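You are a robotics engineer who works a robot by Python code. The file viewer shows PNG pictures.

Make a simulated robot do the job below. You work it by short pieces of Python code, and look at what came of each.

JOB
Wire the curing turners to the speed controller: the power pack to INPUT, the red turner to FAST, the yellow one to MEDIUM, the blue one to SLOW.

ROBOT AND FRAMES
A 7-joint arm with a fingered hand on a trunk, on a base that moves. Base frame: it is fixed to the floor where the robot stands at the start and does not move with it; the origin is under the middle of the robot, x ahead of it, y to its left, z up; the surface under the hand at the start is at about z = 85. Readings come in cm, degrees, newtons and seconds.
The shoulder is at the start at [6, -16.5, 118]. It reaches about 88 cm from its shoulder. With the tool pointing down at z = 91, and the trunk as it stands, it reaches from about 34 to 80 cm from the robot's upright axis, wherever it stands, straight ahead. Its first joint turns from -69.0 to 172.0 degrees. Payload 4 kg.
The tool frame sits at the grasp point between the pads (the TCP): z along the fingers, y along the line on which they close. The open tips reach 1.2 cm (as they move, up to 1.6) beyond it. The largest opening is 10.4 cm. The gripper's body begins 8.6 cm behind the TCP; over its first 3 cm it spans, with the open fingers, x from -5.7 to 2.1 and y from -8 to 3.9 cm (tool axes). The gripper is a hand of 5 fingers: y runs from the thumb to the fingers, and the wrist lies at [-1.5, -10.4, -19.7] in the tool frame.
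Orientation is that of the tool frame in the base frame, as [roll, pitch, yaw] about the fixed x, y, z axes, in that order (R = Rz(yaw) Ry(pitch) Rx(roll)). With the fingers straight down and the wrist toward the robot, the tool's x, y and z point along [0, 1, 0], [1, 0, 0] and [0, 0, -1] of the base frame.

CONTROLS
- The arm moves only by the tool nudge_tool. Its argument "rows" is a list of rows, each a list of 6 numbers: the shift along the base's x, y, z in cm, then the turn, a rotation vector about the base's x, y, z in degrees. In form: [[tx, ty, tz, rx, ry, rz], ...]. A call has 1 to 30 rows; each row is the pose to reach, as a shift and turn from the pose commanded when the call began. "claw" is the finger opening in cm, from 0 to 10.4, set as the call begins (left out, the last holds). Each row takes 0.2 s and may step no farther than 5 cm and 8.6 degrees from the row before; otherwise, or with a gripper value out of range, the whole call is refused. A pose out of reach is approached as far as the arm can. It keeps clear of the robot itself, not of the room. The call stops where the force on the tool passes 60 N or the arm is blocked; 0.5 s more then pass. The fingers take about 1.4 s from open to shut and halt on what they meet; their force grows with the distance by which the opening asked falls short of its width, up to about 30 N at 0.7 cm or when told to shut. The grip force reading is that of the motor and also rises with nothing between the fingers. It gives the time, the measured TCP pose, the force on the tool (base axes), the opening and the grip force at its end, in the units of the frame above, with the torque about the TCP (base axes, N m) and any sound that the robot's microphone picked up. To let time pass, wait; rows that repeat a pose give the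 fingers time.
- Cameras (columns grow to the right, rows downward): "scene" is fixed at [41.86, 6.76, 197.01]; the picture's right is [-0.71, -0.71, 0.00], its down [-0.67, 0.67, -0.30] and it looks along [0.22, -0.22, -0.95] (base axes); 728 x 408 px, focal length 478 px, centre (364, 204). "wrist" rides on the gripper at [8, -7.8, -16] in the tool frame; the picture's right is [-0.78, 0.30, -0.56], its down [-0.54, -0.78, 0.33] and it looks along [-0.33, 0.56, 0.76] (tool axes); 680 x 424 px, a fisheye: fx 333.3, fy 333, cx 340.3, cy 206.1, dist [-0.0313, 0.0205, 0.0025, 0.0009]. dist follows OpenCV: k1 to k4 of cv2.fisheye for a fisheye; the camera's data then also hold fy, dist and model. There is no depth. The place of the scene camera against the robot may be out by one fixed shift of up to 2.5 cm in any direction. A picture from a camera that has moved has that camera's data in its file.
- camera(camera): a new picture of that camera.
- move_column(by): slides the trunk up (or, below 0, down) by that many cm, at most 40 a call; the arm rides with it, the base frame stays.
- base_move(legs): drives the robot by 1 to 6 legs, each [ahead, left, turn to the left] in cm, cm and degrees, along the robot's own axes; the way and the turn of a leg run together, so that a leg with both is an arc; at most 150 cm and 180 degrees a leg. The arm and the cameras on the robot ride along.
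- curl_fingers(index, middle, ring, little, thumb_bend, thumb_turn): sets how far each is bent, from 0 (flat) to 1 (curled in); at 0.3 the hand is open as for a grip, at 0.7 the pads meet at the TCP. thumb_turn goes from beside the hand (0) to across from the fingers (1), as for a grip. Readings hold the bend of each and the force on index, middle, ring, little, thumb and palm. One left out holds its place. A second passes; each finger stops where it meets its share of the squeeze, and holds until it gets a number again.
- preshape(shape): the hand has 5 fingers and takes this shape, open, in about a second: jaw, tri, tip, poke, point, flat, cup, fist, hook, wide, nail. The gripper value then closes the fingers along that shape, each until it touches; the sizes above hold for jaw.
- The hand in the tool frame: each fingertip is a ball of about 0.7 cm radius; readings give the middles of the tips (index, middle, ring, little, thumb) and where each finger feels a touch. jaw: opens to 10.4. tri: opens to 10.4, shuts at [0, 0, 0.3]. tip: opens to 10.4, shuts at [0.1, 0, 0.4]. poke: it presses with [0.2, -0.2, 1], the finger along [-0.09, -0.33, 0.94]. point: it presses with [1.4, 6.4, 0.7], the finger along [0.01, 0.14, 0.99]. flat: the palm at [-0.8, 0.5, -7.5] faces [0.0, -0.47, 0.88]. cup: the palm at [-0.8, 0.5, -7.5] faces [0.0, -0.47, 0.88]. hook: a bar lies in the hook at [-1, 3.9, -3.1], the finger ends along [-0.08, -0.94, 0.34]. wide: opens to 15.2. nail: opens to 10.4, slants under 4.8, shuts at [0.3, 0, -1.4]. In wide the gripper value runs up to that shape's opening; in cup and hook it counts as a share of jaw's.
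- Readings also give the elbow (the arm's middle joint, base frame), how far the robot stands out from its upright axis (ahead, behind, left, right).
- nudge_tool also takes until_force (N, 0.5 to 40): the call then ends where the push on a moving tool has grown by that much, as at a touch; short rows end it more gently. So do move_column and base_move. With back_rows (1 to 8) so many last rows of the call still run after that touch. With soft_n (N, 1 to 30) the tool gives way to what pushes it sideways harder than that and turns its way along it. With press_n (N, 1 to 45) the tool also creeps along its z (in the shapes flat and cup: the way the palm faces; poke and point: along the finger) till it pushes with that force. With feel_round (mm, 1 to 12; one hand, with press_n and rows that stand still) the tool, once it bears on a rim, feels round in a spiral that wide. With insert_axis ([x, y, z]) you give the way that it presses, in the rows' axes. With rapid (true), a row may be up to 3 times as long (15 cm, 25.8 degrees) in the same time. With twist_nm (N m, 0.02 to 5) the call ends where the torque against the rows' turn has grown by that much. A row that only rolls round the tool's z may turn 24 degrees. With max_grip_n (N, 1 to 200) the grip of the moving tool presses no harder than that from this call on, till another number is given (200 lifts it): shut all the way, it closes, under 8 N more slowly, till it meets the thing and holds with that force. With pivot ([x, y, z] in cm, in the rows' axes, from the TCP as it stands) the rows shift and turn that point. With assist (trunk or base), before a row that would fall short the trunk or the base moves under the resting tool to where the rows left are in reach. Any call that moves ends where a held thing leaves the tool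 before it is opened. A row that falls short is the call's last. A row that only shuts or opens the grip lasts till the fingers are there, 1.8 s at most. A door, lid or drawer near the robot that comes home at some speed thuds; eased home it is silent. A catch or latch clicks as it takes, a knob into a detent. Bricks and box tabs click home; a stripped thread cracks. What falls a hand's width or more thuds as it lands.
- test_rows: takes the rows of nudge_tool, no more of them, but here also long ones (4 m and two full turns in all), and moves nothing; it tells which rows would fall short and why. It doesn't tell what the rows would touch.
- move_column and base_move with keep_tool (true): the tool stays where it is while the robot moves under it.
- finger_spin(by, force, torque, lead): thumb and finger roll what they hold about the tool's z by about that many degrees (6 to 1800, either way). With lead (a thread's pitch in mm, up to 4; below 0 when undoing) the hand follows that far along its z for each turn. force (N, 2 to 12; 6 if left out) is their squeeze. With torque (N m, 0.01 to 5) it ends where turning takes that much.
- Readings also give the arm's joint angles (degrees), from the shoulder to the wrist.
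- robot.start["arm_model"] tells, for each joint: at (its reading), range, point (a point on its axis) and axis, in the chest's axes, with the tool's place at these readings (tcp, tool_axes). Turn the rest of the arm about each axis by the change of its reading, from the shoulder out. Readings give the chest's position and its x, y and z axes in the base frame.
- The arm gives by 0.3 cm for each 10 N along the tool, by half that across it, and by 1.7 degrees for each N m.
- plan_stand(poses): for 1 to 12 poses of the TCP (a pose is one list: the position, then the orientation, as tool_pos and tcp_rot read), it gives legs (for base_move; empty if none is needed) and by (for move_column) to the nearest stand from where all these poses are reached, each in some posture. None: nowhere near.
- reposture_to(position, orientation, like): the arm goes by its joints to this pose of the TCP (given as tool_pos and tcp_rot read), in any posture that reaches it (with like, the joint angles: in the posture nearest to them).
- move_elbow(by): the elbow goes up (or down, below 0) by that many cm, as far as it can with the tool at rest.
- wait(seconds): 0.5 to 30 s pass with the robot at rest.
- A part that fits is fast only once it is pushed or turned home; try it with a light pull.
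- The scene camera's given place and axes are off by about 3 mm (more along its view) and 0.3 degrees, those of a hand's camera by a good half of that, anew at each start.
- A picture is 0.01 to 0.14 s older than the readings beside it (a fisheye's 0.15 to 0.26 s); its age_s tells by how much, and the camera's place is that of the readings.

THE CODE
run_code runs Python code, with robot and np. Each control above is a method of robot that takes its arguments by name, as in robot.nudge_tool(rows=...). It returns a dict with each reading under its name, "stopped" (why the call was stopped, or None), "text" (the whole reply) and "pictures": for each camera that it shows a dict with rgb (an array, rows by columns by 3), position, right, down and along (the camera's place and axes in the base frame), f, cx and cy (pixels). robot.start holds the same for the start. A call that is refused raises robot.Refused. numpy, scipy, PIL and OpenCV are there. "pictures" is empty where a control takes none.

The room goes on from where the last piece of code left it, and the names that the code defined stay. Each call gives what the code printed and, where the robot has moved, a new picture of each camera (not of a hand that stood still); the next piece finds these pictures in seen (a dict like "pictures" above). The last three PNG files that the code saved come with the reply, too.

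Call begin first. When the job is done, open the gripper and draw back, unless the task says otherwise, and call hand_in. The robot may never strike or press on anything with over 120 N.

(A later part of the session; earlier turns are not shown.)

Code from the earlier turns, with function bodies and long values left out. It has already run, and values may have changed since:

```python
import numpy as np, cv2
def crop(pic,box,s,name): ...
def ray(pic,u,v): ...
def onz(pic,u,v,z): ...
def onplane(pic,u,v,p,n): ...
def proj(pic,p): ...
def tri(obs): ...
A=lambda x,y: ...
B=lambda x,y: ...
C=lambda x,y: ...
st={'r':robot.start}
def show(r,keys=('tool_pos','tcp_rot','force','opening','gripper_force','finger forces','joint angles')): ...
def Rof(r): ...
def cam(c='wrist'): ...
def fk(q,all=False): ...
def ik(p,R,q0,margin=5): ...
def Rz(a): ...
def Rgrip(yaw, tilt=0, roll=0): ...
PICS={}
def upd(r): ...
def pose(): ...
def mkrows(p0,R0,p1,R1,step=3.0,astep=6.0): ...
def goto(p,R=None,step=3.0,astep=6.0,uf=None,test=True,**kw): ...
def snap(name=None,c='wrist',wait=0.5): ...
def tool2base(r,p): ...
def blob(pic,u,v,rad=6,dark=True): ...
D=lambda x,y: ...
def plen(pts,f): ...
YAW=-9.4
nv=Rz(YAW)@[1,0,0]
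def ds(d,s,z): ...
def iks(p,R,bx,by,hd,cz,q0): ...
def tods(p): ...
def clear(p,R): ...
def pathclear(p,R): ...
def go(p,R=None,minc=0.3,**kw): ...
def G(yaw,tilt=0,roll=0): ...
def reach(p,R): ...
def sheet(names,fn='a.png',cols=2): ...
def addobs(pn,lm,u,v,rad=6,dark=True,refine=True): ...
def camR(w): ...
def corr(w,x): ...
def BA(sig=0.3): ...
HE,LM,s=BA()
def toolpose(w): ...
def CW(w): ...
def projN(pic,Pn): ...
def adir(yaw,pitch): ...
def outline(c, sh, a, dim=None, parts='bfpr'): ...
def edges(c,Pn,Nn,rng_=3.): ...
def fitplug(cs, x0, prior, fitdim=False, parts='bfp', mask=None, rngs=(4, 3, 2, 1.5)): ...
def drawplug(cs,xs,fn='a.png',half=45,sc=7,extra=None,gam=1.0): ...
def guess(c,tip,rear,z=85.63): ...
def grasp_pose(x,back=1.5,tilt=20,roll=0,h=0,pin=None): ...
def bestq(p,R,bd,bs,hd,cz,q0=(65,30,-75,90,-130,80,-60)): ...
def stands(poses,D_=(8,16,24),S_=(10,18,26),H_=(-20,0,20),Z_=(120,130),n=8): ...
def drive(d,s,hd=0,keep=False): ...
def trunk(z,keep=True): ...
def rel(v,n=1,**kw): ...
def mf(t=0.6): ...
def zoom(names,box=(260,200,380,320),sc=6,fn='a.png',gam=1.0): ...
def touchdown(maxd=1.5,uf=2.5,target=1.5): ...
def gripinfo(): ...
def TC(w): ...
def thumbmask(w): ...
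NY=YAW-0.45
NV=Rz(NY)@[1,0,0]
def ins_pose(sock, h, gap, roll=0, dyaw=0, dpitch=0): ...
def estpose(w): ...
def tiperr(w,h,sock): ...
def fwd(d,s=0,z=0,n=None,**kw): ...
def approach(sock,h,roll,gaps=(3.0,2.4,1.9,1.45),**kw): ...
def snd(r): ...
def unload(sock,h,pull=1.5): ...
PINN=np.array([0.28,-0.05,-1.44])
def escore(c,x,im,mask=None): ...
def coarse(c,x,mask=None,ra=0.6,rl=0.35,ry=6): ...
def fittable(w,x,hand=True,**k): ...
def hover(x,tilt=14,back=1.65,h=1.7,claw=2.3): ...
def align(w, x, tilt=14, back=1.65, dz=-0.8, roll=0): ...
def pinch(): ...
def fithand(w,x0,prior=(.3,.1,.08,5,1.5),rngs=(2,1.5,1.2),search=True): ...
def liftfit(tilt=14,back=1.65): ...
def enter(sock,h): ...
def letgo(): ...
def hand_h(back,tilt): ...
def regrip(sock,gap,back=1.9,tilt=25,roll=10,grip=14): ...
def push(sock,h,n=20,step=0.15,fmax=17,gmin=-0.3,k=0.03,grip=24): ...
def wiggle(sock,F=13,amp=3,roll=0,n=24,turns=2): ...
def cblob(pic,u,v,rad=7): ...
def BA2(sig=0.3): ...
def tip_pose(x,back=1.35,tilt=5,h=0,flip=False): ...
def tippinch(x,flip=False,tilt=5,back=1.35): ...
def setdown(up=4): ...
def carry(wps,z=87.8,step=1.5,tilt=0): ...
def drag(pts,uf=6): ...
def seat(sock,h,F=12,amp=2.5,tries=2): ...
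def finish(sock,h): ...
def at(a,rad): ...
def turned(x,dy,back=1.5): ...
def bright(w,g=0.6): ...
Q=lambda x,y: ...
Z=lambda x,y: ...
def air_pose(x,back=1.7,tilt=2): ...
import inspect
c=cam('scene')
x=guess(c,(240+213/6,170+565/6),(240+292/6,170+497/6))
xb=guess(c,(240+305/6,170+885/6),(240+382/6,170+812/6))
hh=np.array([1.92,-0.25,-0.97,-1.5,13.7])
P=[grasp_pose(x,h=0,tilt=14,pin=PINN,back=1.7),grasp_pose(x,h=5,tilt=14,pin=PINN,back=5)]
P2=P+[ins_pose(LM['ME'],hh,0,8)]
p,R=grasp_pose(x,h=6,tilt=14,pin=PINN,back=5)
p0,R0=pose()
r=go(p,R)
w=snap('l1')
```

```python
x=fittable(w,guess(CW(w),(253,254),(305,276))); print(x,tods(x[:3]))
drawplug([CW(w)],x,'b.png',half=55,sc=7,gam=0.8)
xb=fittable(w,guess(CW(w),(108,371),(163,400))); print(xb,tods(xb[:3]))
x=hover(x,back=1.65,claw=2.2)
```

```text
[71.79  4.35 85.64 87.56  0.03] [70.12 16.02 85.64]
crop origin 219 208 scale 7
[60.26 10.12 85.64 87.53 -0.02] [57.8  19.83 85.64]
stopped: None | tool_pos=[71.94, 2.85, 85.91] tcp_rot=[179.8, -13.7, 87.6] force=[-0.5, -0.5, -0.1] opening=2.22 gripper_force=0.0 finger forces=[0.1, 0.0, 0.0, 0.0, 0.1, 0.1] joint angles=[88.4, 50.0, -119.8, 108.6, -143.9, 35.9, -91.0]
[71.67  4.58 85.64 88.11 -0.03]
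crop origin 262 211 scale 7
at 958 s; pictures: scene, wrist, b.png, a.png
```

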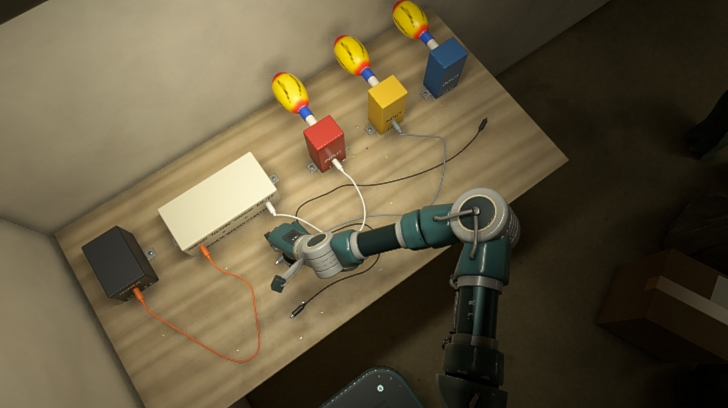

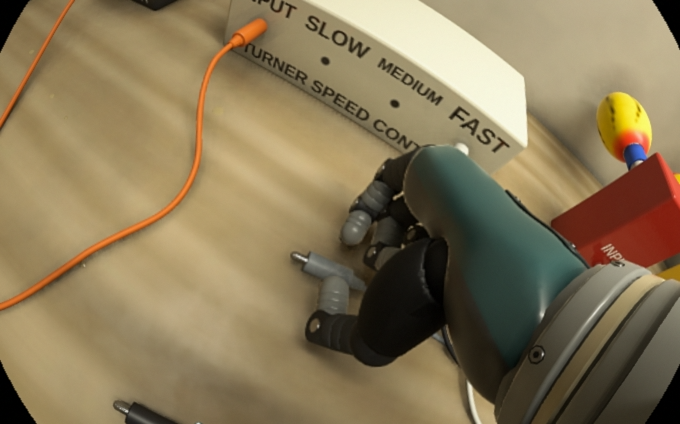

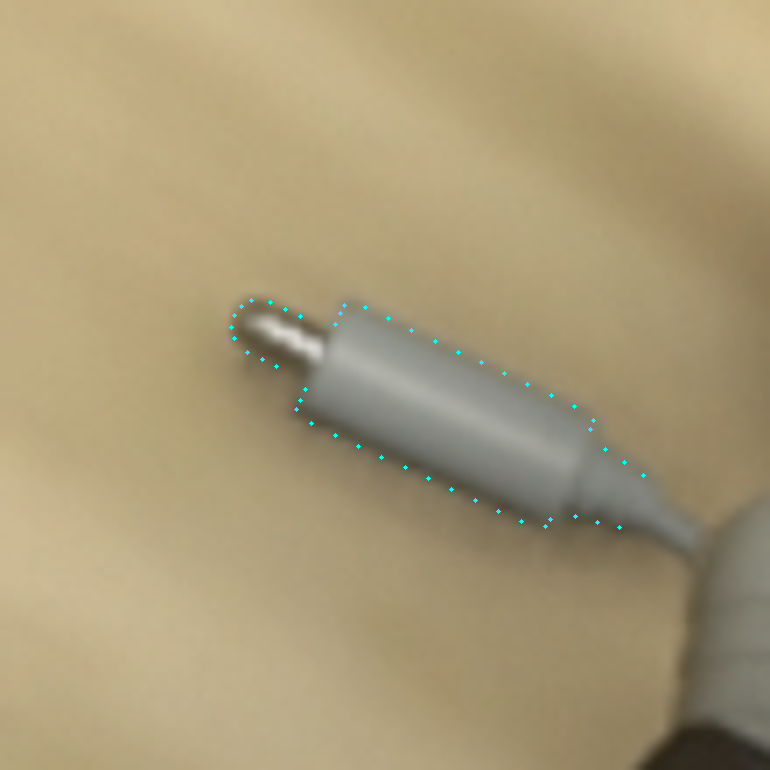

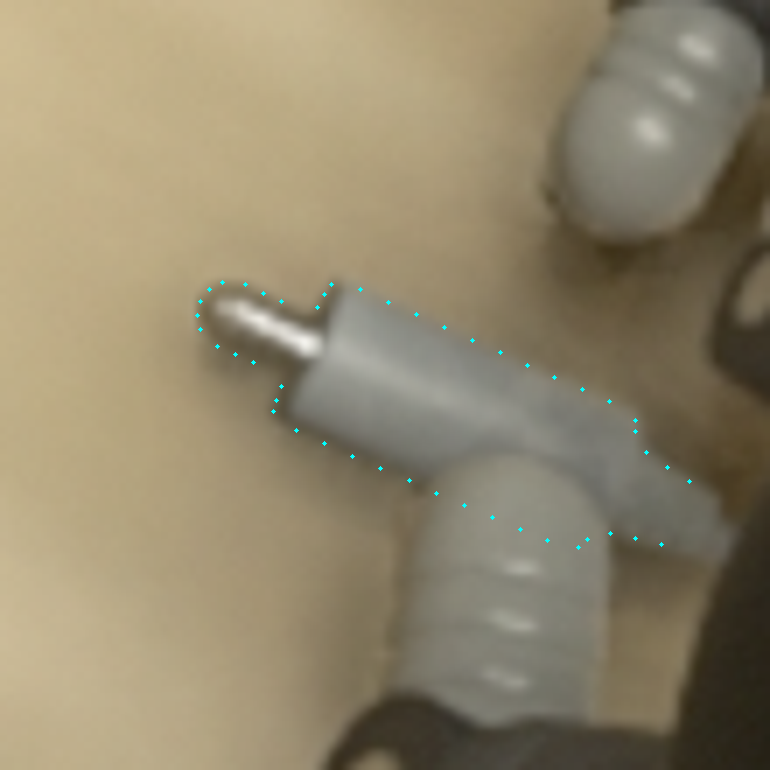

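```python
align(PICS['g1'],x,back=1.75); pinch(); h=liftfit(back=1.7)
```

```text
align [-0.21 -0.04 -0.8 ] [0.22 0.16 0.6 ]
touchdown [0.52 0.68 2.57] [71.63, 2.74, 84.3] [0.0, 0.0, 0.0, 0.0, 2.6, 0.0] [None, None, None, None, [-0.21, -2.08, -0.8]]
open 0.83 gf 3.7 ff [5.0, 0.1, 0.1, 0.1, 4.9, 0.0] tips [0.33, 1.04, -1.44] [0.33, -1.32, -1.66] touch [[0.32, 0.59, -1.34], None, None, None, [0.24, -0.93, -1.35]] stopped None
open 0.68 gf 6.5 ff [6.9, 0.1, 0.0, 0.1, 6.1, 0.0] tips [0.31, 1.05, -1.22] [0.32, -1.31, -1.51] touch [[0.24, 0.64, -1.29], None, None, None, [0.26, -0.81, -1.38]] stopped None
on table [ 2.12 -0.22 -0.96  0.58 12.89] 85.80037670740262
open 0.68 gf 5.7 ff [6.0, 0.1, 0.2, 0.1, 5.8, 0.0] tips [0.31, 1.05, -1.22] [0.32, -1.31, -1.51] touch [[0.26, 0.54, -1.28], None, None, None, [0.28, -0.78, -1.38]] stopped None
lifted [ 2.1  -0.22 -0.96  0.4  12.04]
crop origin 278 209 scale 8
at 968 s; pictures: scene, wrist, b.png
```

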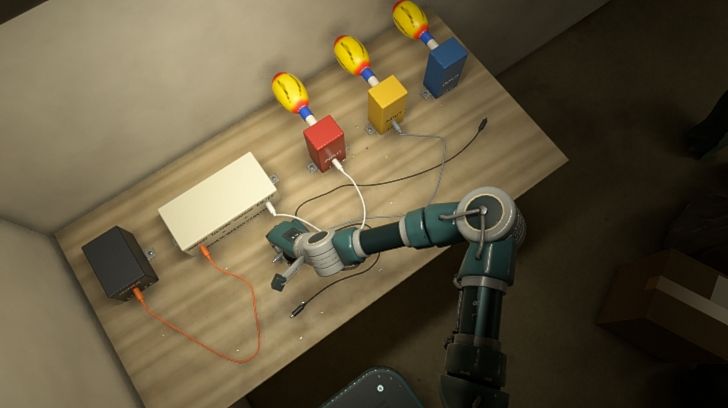

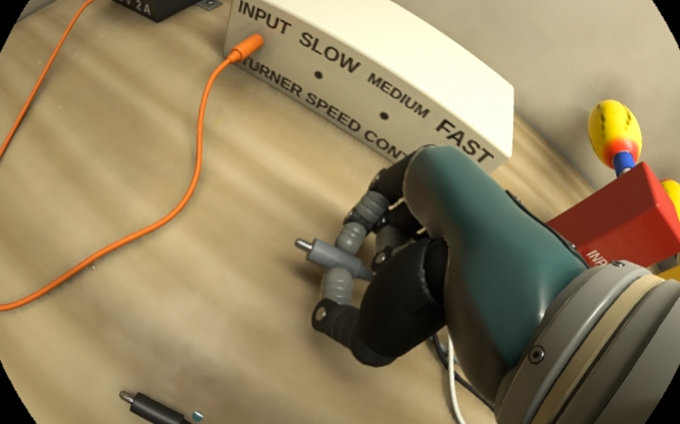

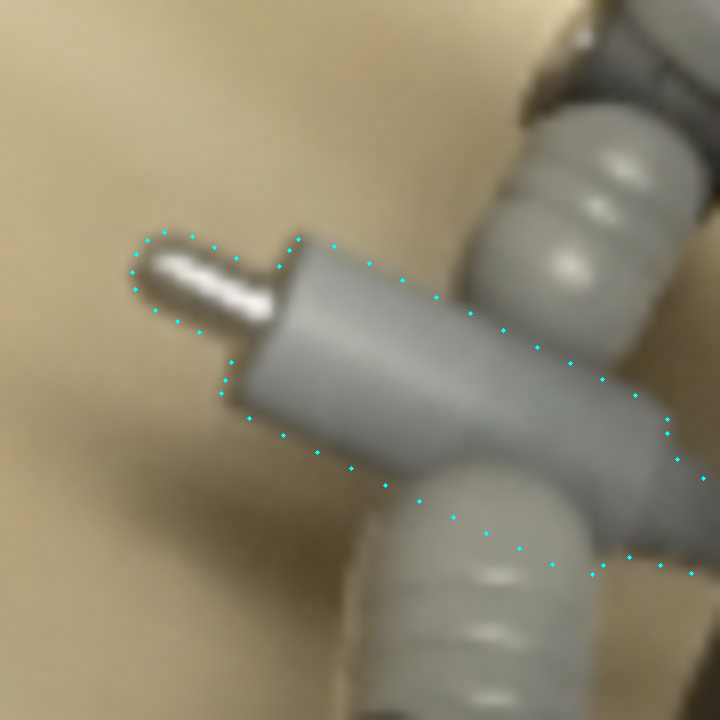

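```python
p,R=ins_pose(LM['ME'],h,9,8); r=go(p,R,step=1.5,astep=4); print(r['stopped'],r['force'])
p,R=ins_pose(LM['ME'],h,5.5,8); r=go(p,R,step=1); show(r); gripinfo()
w=snap('a0'); h2=fithand(w,h,search=False); print(h,h2); drawplug([TC(w)],h2,'b.png',half=45,sc=8,gam=0.7)
print(tods(mf()))
```

```text
None [0.4, -0.9, 0.2]
stopped: None | tool_pos=[76.89, 4.01, 87.68] tcp_rot=[-171.7, -12.0, -11.1] force=[-0.9, -0.3, -0.7] opening=0.67 gripper_force=6.6 finger forces=[5.8, 0.0, 0.0, 0.0, 5.5, 0.2] joint angles=[77.5, 23.2, -96.8, 85.4, -122.6, 99.9, -20.5]
open 0.67 gf 6.6 ff [5.8, 0.0, 0.0, 0.0, 5.5, 0.2] tips [0.41, 0.85, -1.33] [0.37, -1.4, -1.48] touch [[0.37, 0.38, -1.37], None, None, None, [0.27, -0.78, -1.34]] stopped None
[ 2.1  -0.22 -0.96  0.4  12.04] [ 2.04 -0.17 -0.93  1.88 11.99]
crop origin 279 210 scale 8
[ 0.08  0.02 -0.1 ]
at 976 s; pictures: scene, wrist, b.png
```

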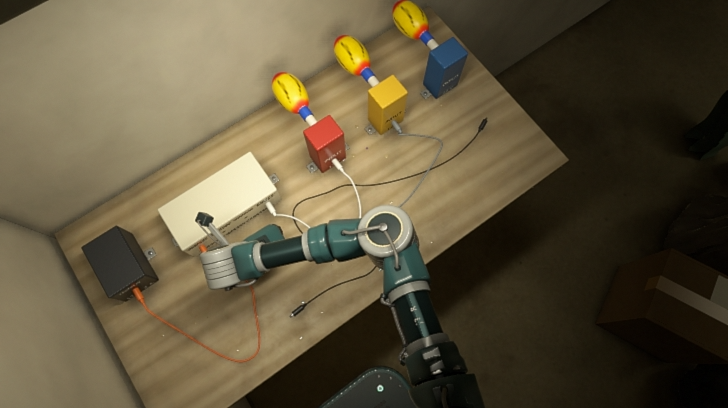

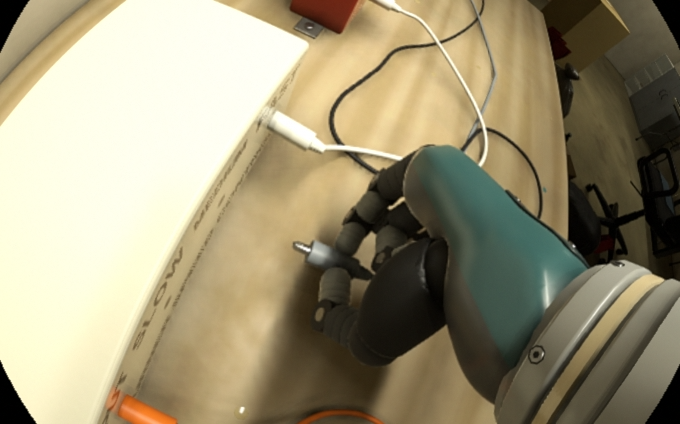

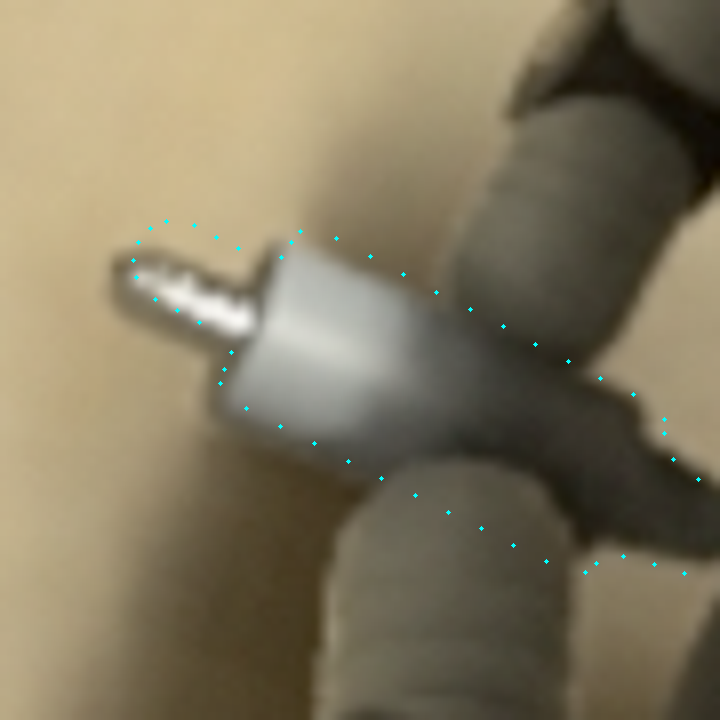

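```python
g=h.copy(); g[1]-=0.2; g[3]-=3; g[0]+=0.03
h2=fithand(w,g,search=False); print(h2)
h3=fithand(w,g,search=True); print(h3)
drawplug([TC(w)],h2,'b.png',half=45,sc=8,gam=0.7); drawplug([TC(w)],h3,'a.png',half=45,sc=8,gam=0.7)
```

```text
[ 2.13 -0.36 -0.91 -3.   11.17]
[ 2.13 -0.35 -0.9  -3.05 11.22]
crop origin 277 211 scale 8
crop origin 277 211 scale 8
at 976 s; pictures: b.png, a.png
```

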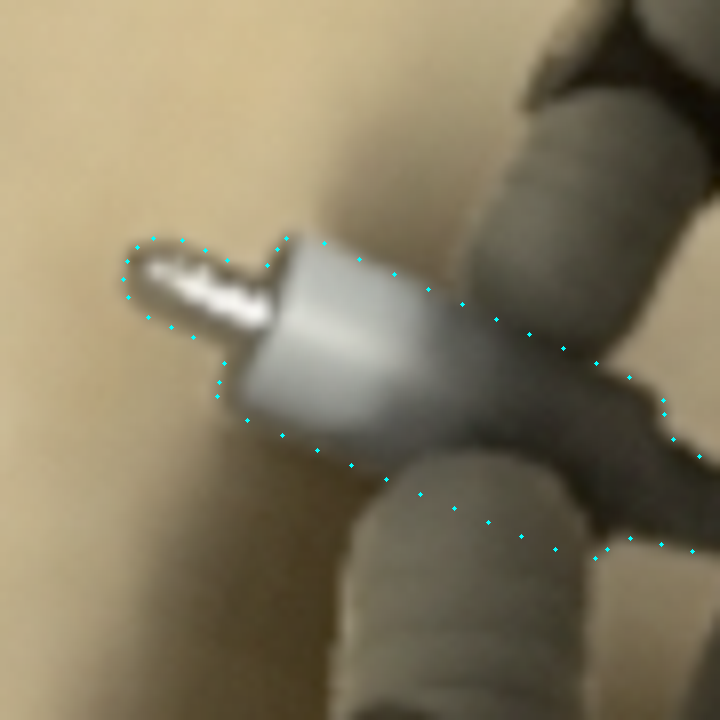

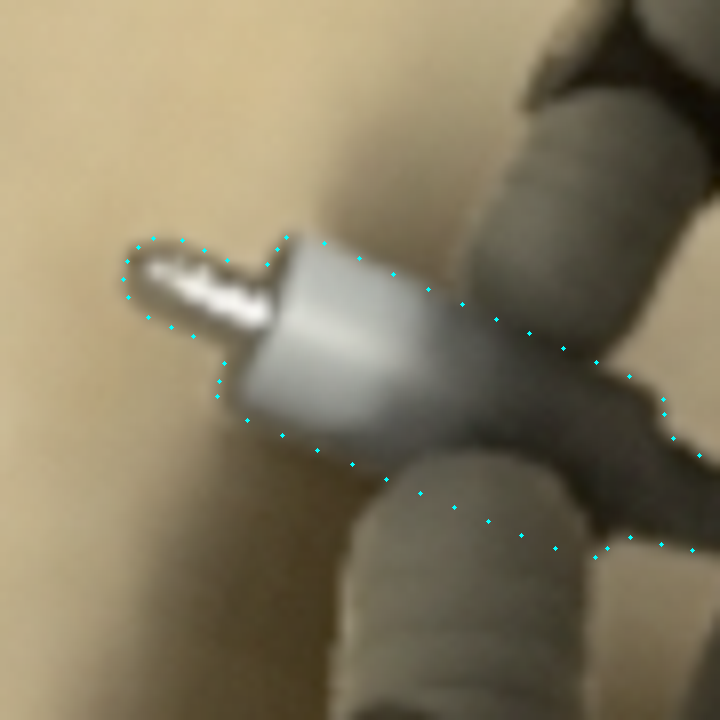

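```python
h=np.array([2.11,-0.35,-0.93,-3.0,11.6])
w=approach(LM['ME'],h,8)
h2=fithand(w,h,search=False); print(h2)
drawplug([TC(w)],h,'b.png',half=45,sc=8,gam=0.7); print(tods(mf()))
```

```text
err [ 0.13  0.25  0.03  0.01 -0.27]
  err [ 0.08  0.11 -0.07  0.07 -0.27]
  err [ 0.07  0.13 -0.13  0.03 -0.28]
  err [ 0.11  0.08 -0.04  0.02 -0.21]
mean [ 0.1   0.14 -0.05  0.03 -0.26]
[ 2.09 -0.42 -0.88 -4.93 11.89]
crop origin 277 211 scale 8
[ 0.09 -0.37  0.05]
at 984 s; pictures: scene, wrist, b.png
```

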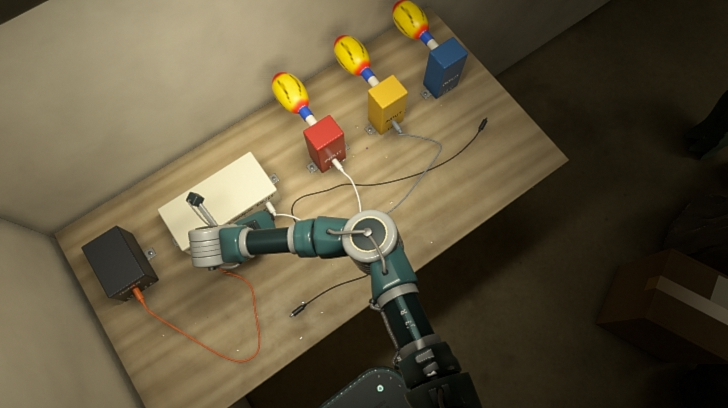

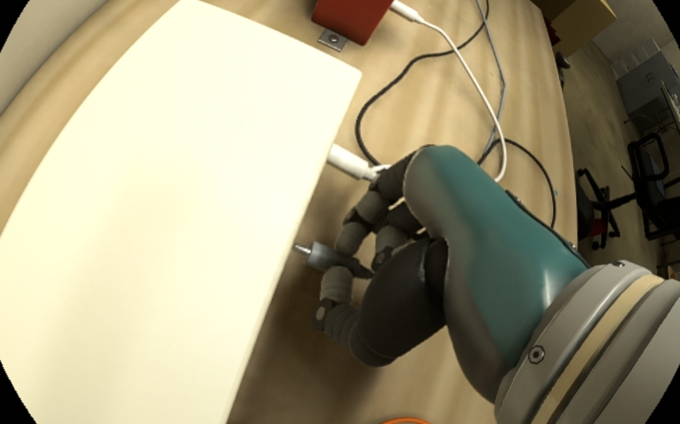

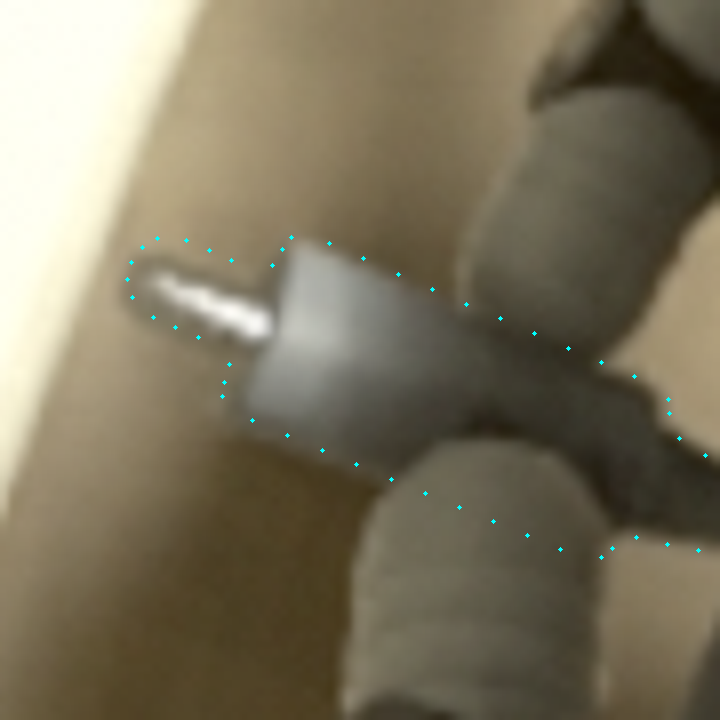

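```python
h=np.array([2.09,-0.42,-0.91,-5.0,11.8])
w=approach(LM['ME'],h,8,gaps=(2.0,1.7,1.45))
h2=fithand(w,h,search=False); print(h2)
drawplug([TC(w)],h,'b.png',half=45,sc=8,gam=0.7)
if abs(h2[1]-h[1])<0.06: e=enter(LM['ME'],h)
```

```text
err [ 0.   -0.04  0.06 -0.01 -0.25]
  err [-0.01  0.05 -0.01 -0.05 -0.2 ]
  err [ 0.01  0.05 -0.08  0.   -0.22]
mean [-0.    0.02 -0.01 -0.02 -0.22]
[ 2.07 -0.42 -0.89 -4.34 12.14]
crop origin 277 212 scale 8
contact F [-1.39  0.39 -0.04] [ 0.72  0.11  0.    0.   -0.16] True
open 0.56 gf 6.0 ff [7.8, 0.1, 0.1, 0.0, 8.4, 0.1] tips [0.35, 0.89, -1.25] [0.31, -1.24, -1.48] touch [[0.2, 0.43, -1.11], None, None, None, [0.26, -0.8, -1.02]] stopped None
at 990 s; pictures: scene, wrist, b.png, a.png
```

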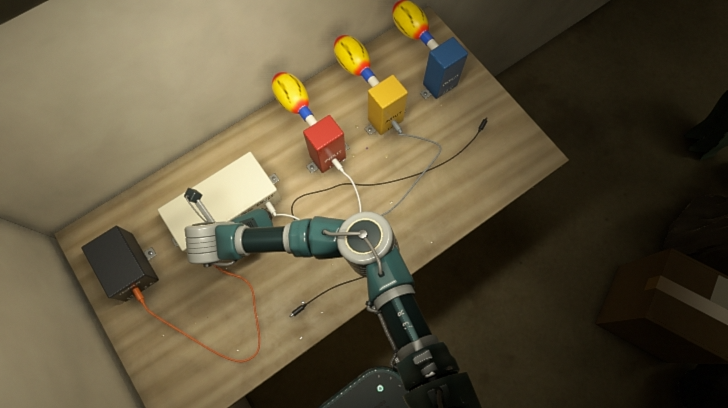

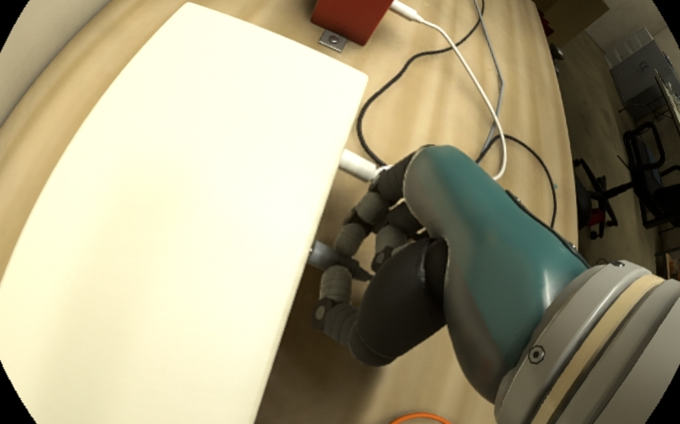

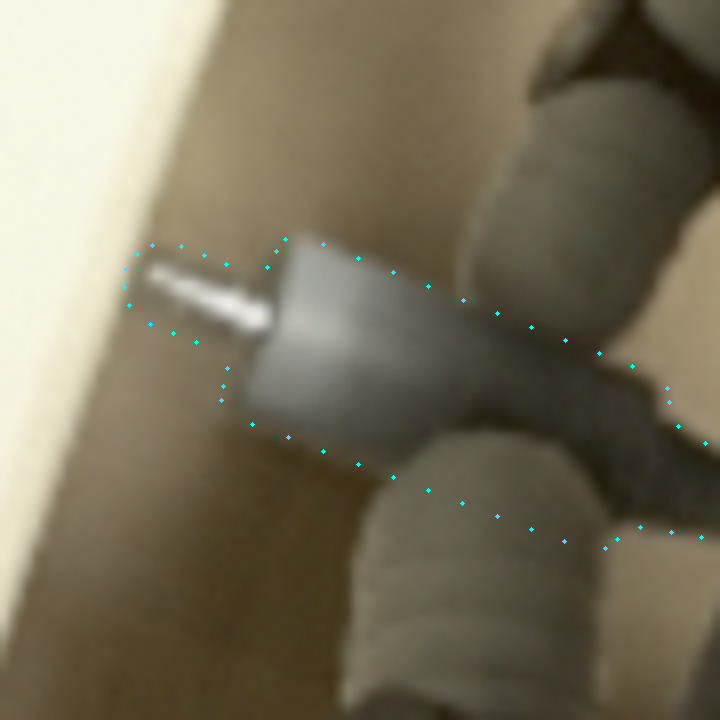

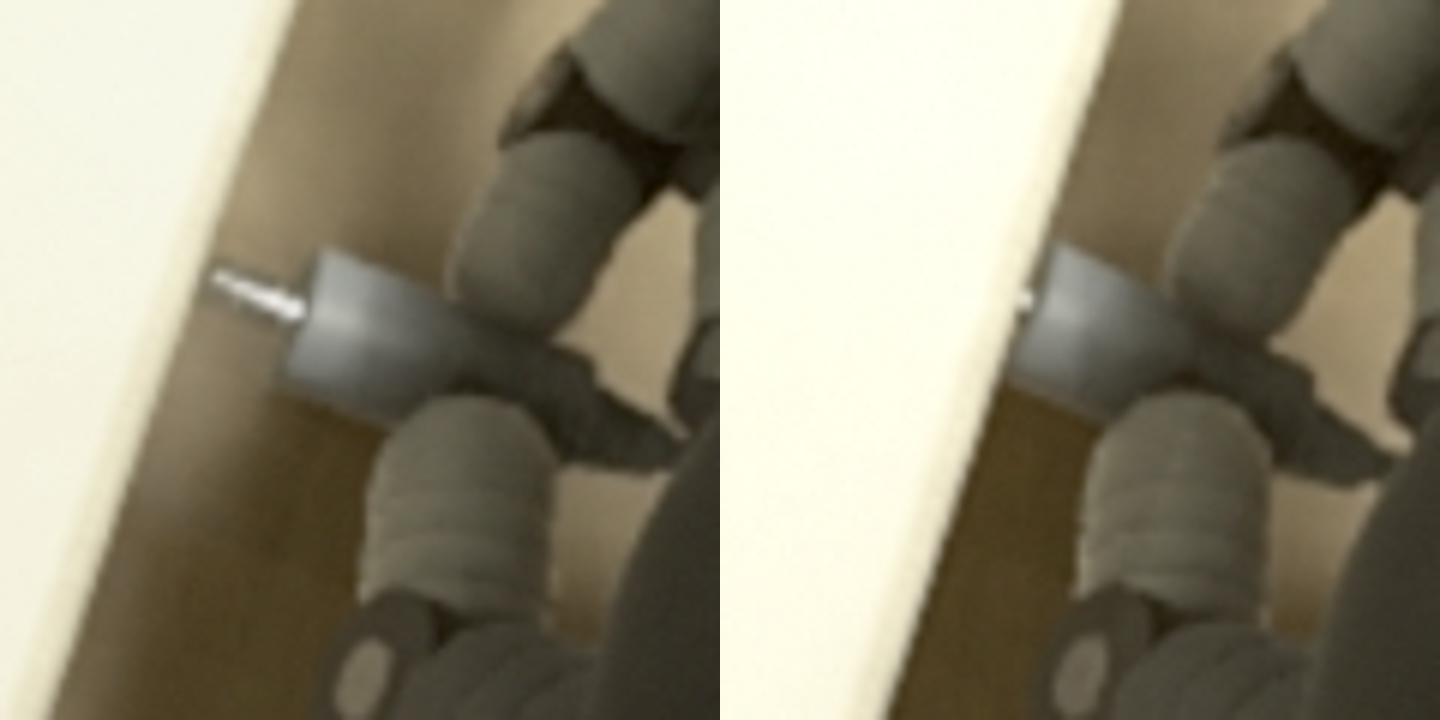

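```python
for i in range(3):
    upd(robot.wait(seconds=0.5)); gripinfo()
w=snap('i2'); 
g=h.copy(); g[3]=-1; g[1]=-0.33
h2=fithand(w,g,search=False); print(h2, tiperr(w,h2,LM['ME']))
h3=fithand(w,g,prior=(.3,.3,.3,5,8),search=False); print(h3, tiperr(w,h3,LM['ME']))
drawplug([TC(w)],h2,'b.png',half=45,sc=8,gam=0.6)
```

```text
open 0.57 gf 6.3 ff [6.2, 0.0, 0.0, 0.0, 6.4, 0.0] tips [0.35, 0.89, -1.25] [0.31, -1.24, -1.48] touch [[0.27, 0.45, -1.08], None, None, None, [0.36, -0.79, -1.23]] stopped None
open 0.57 gf 6.3 ff [6.4, 0.0, 0.1, 0.0, 6.5, 0.1] tips [0.35, 0.89, -1.25] [0.31, -1.24, -1.48] touch [[0.25, 0.39, -1.06], None, None, None, [0.32, -0.78, -1.19]] stopped None
open 0.57 gf 6.3 ff [6.4, 0.1, 0.1, 0.0, 6.4, 0.0] tips [0.35, 0.89, -1.25] [0.31, -1.24, -1.48] touch [[0.26, 0.34, -1.09], None, None, None, [0.33, -0.77, -1.03]] stopped None
[ 2.12 -0.35 -0.88 -0.38 11.79] [ 0.7  -0.03 -0.06 -4.49 -0.8 ]
[ 2.11 -0.26 -0.73  3.53 18.59] [ 0.69 -0.13 -0.3  -7.18 -8.1 ]
crop origin 277 212 scale 8
at 992 s; pictures: scene, wrist, b.png
```

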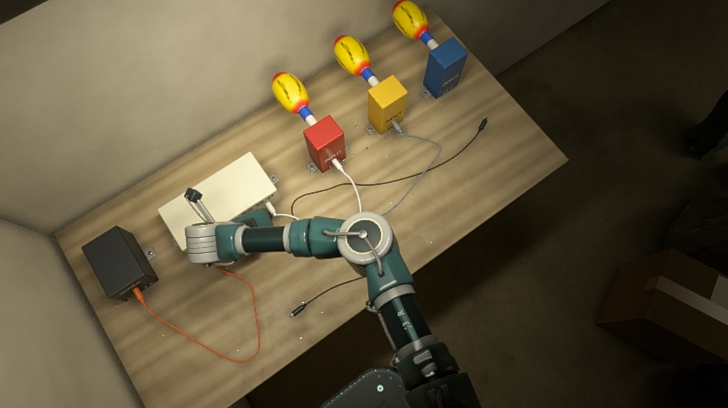

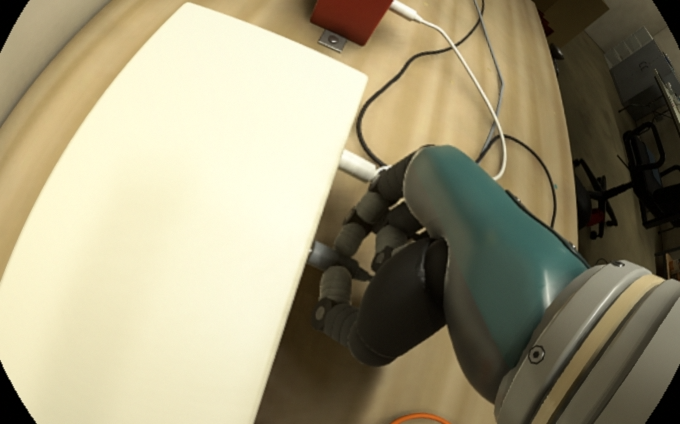

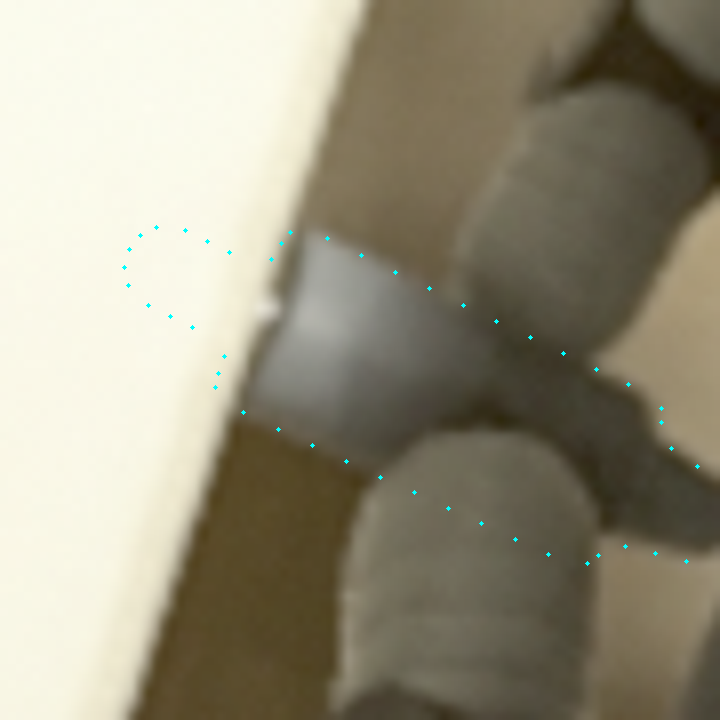

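```python
r=fwd(-1.5,n=6); gripinfo(); w=snap('b1',wait=0)
r=fwd(-4.0,n=8); gripinfo()
xs=np.r_[LM['ME']-7*NV,NY+2,0]; xs[2]=85.64
p,R=grasp_pose(xs,h=1.0,tilt=13,pin=PINN,back=1.75); r=go(p,R,step=1,astep=3,minc=-0.5); gripinfo()
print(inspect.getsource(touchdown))
touchdown(target=1.5); gripinfo(); w=snap('b2')
zoom(['g5','b1'],box=(260,200,380,320),gam=0.6)
```

```text
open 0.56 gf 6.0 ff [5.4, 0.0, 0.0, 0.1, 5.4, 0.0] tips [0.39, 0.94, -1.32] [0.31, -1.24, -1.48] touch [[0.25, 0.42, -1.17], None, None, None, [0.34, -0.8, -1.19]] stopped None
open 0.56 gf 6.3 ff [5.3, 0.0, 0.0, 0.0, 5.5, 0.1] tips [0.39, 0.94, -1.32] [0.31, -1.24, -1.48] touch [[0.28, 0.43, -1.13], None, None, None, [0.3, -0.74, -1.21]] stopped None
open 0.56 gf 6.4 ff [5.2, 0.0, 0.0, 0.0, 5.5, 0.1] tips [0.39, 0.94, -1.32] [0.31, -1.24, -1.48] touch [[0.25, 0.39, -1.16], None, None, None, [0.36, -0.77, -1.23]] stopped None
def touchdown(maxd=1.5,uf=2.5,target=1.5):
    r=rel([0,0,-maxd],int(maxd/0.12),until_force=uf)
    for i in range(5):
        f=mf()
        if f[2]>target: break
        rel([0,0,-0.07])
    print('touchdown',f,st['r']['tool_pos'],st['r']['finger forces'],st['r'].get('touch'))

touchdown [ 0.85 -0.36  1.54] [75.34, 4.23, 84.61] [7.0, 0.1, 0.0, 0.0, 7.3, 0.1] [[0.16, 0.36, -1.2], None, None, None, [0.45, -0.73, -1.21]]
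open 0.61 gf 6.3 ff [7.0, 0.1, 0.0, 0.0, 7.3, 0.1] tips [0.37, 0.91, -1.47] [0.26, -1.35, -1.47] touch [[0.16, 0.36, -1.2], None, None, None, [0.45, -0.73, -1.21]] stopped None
at 1001 s; pictures: scene, wrist, a.png
```

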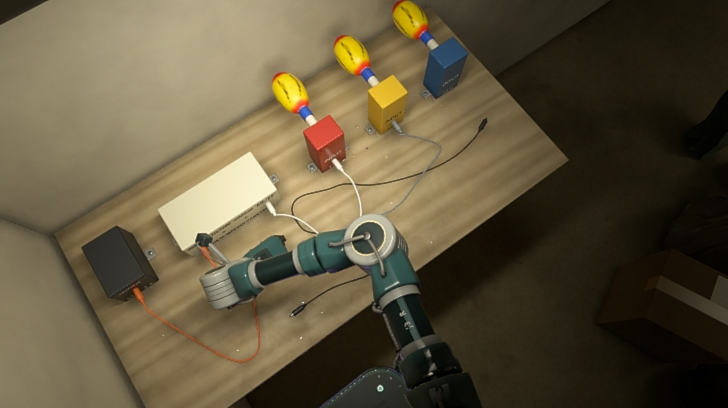

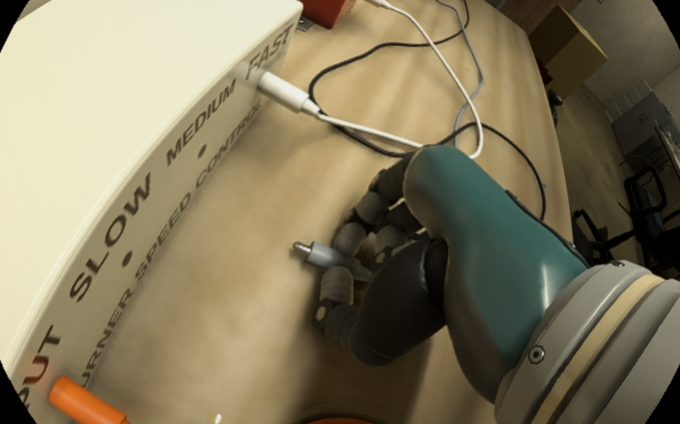

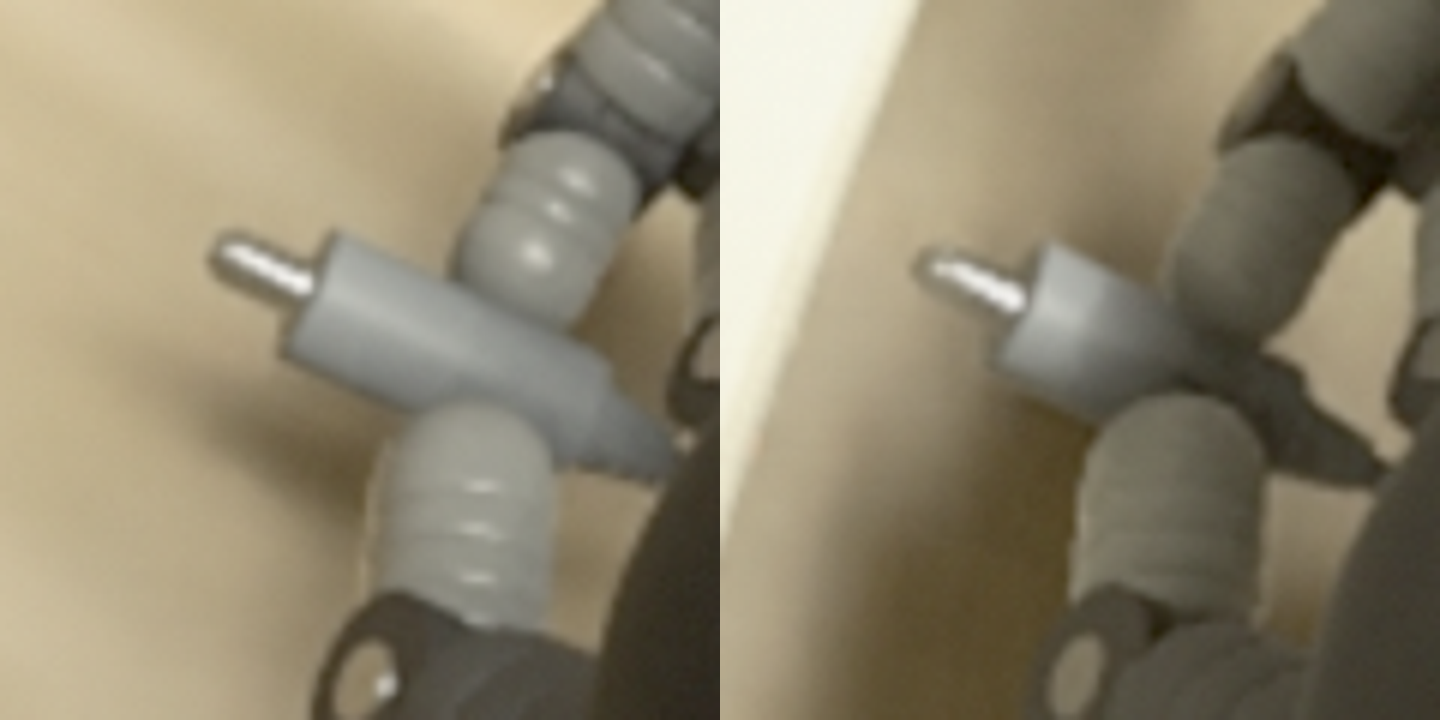

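```python
rel([0,0,0],4,claw=2.2); rel([0,0,1.3],3); w=snap('g1')
x=fittable(w,xs,ra=0.5,rl=0.4); print(x,tods(x[:3])); drawplug([CW(w)],x,half=55,sc=7,gam=0.6)
```

```text
[77.2   4.58 85.64 -4.43  0.05] [75.41 17.13 85.64]
crop origin 261 209 scale 7
at 1005 s; pictures: scene, wrist, a.png
```

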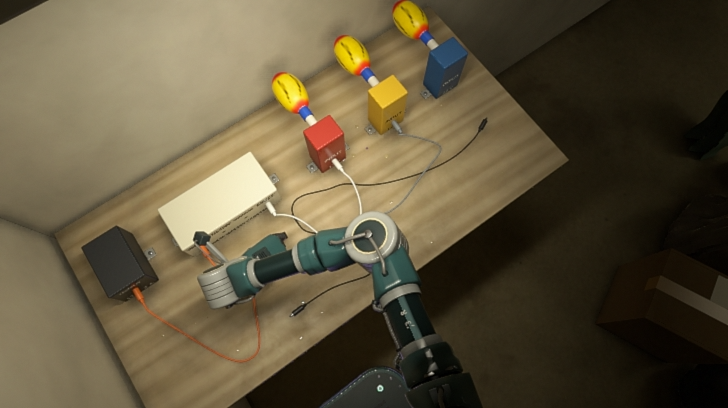

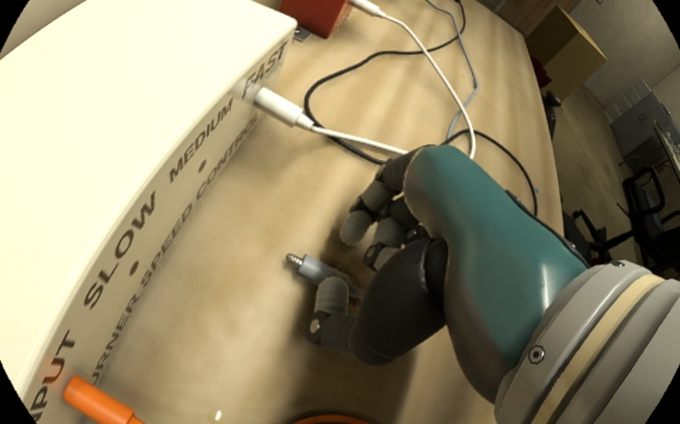

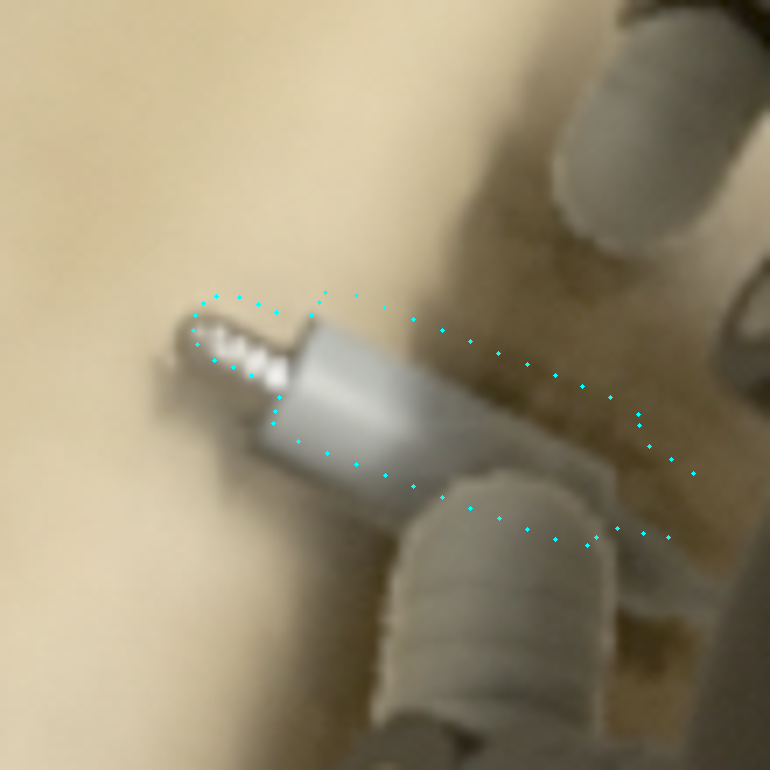

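```python
c=CW(w); g=guess(c,(286.4,255.9),(345.3,284.7)); print(g)
x=fitplug([bright(c)],g,[.1,.1,.02,2,.5],rngs=(1.5,1.2),mask=thumbmask(w)); print(x,tods(x[:3])); drawplug([c],x,half=55,sc=7,gam=0.6)
```

```text
[77.23  4.85 85.63 -9.59  0.  ]
[ 77.32   4.84  85.63 -10.47   0.06] [75.49 17.41 85.63]
crop origin 258 214 scale 7
at 1005 s; pictures: a.png
```

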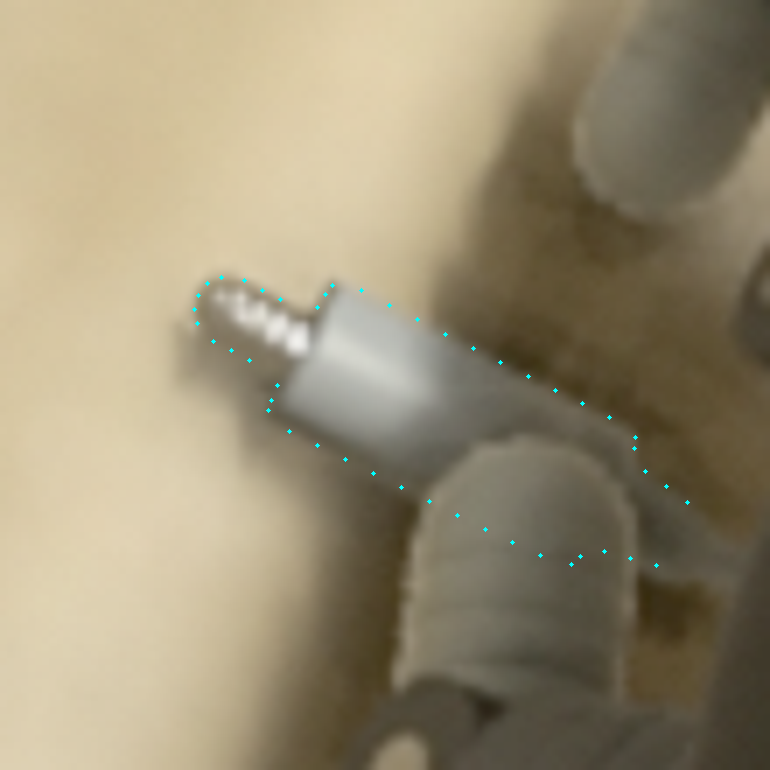

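```python
align(PICS['g1'],x,back=1.75,dz=-0.5); rel([0,0,0],3,claw=1.8); pinch(); h=liftfit(back=1.7)
```

```text
align [ 0.23  0.61 -0.5 ] [-0.18 -0.74 -2.18]
touchdown [ 0.33 -0.04  2.97] [75.66, 5.0, 84.32] [0.3, 0.0, 0.1, 0.0, 2.9, 0.1] [[-0.16, 1.78, -0.81], None, None, None, [-0.21, -1.81, -0.8]]
open 0.89 gf 6.2 ff [5.7, 0.1, 0.0, 0.0, 6.2, 0.0] tips [0.42, 1.01, -1.43] [0.31, -1.35, -1.61] touch [[0.36, 0.6, -1.29], None, None, None, [0.12, -0.8, -1.34]] stopped None
open 0.73 gf 14.3 ff [14.1, 0.1, 0.0, 0.1, 11.9, 0.0] tips [0.45, 0.88, -1.46] [0.31, -1.35, -1.61] touch [[0.31, 0.57, -1.29], None, None, None, [0.29, -0.78, -1.52]] stopped None
on table [ 2.   -0.28 -0.98 -3.77 13.67] 85.60206109098208
open 0.72 gf 6.3 ff [5.5, 0.1, 0.0, 0.0, 5.5, 0.1] tips [0.37, 1.01, -1.37] [0.31, -1.33, -1.5] touch [[0.22, 0.54, -1.31], None, None, None, [0.28, -0.74, -1.39]] stopped None
lifted [ 2.03 -0.27 -0.92 -2.27 12.99]
crop origin 279 210 scale 8
at 1016 s; pictures: scene, wrist, b.png
```

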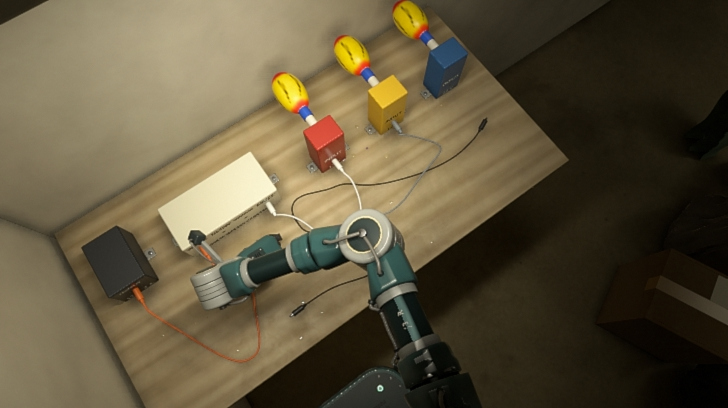

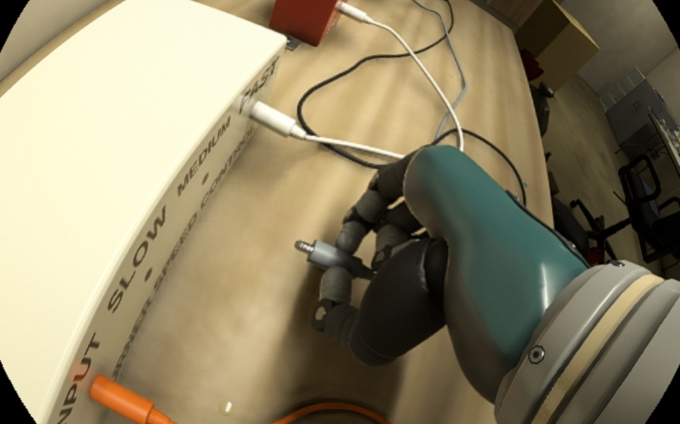

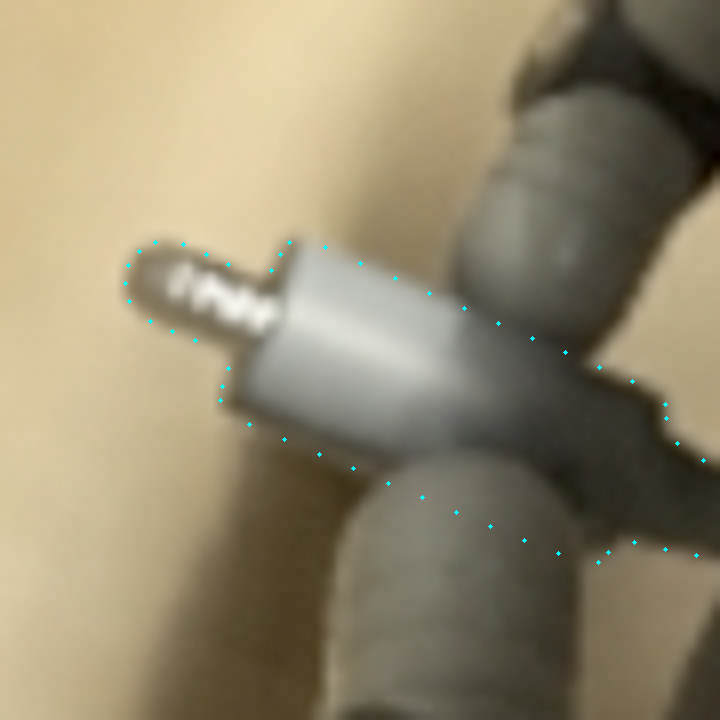

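```python
h=np.array([2.01,-0.26,-0.95,-2.3,13.2])
p,R=ins_pose(LM['ME'],h,4.5,8); r=go(p,R,step=1,astep=3)
w=approach(LM['ME'],h,8,gaps=(2.6,2.0,1.45)); gripinfo()
h2=fithand(w,h,search=False); print(h2)
drawplug([TC(w)],h,'b.png',half=45,sc=8,gam=0.7)
if abs(h2[1]-h[1])<0.07 and st['r']['opening']>0.63: e=enter(LM['ME'],h)
```

```text
err [ 0.01  0.16 -0.1   0.01  0.02]
  err [-0.09  0.1   0.01  0.    0.05]
  err [-0.01  0.08 -0.21 -0.08 -0.03]
mean [-0.03  0.11 -0.1  -0.02  0.01]
open 0.72 gf 5.9 ff [5.5, 0.1, 0.0, 0.0, 5.4, 0.0] tips [0.37, 1.01, -1.37] [0.31, -1.33, -1.5] touch [[0.32, 0.52, -1.33], None, None, None, [0.27, -0.78, -1.47]] stopped None
[ 2.01 -0.27 -0.9  -2.46 13.73]
crop origin 280 210 scale 8
contact F [-1.02 -0.28  0.08] [ 0.78  0.03 -0.06 -0.08  0.13] True
open 0.62 gf 6.4 ff [7.2, 0.0, 0.0, 0.0, 7.0, 0.0] tips [0.34, 1.03, -1.32] [0.26, -1.29, -1.53] touch [[0.34, 0.52, -1.27], None, None, None, [0.3, -0.7, -1.36]] stopped None
at 1024 s; pictures: scene, wrist, b.png, a.png
```

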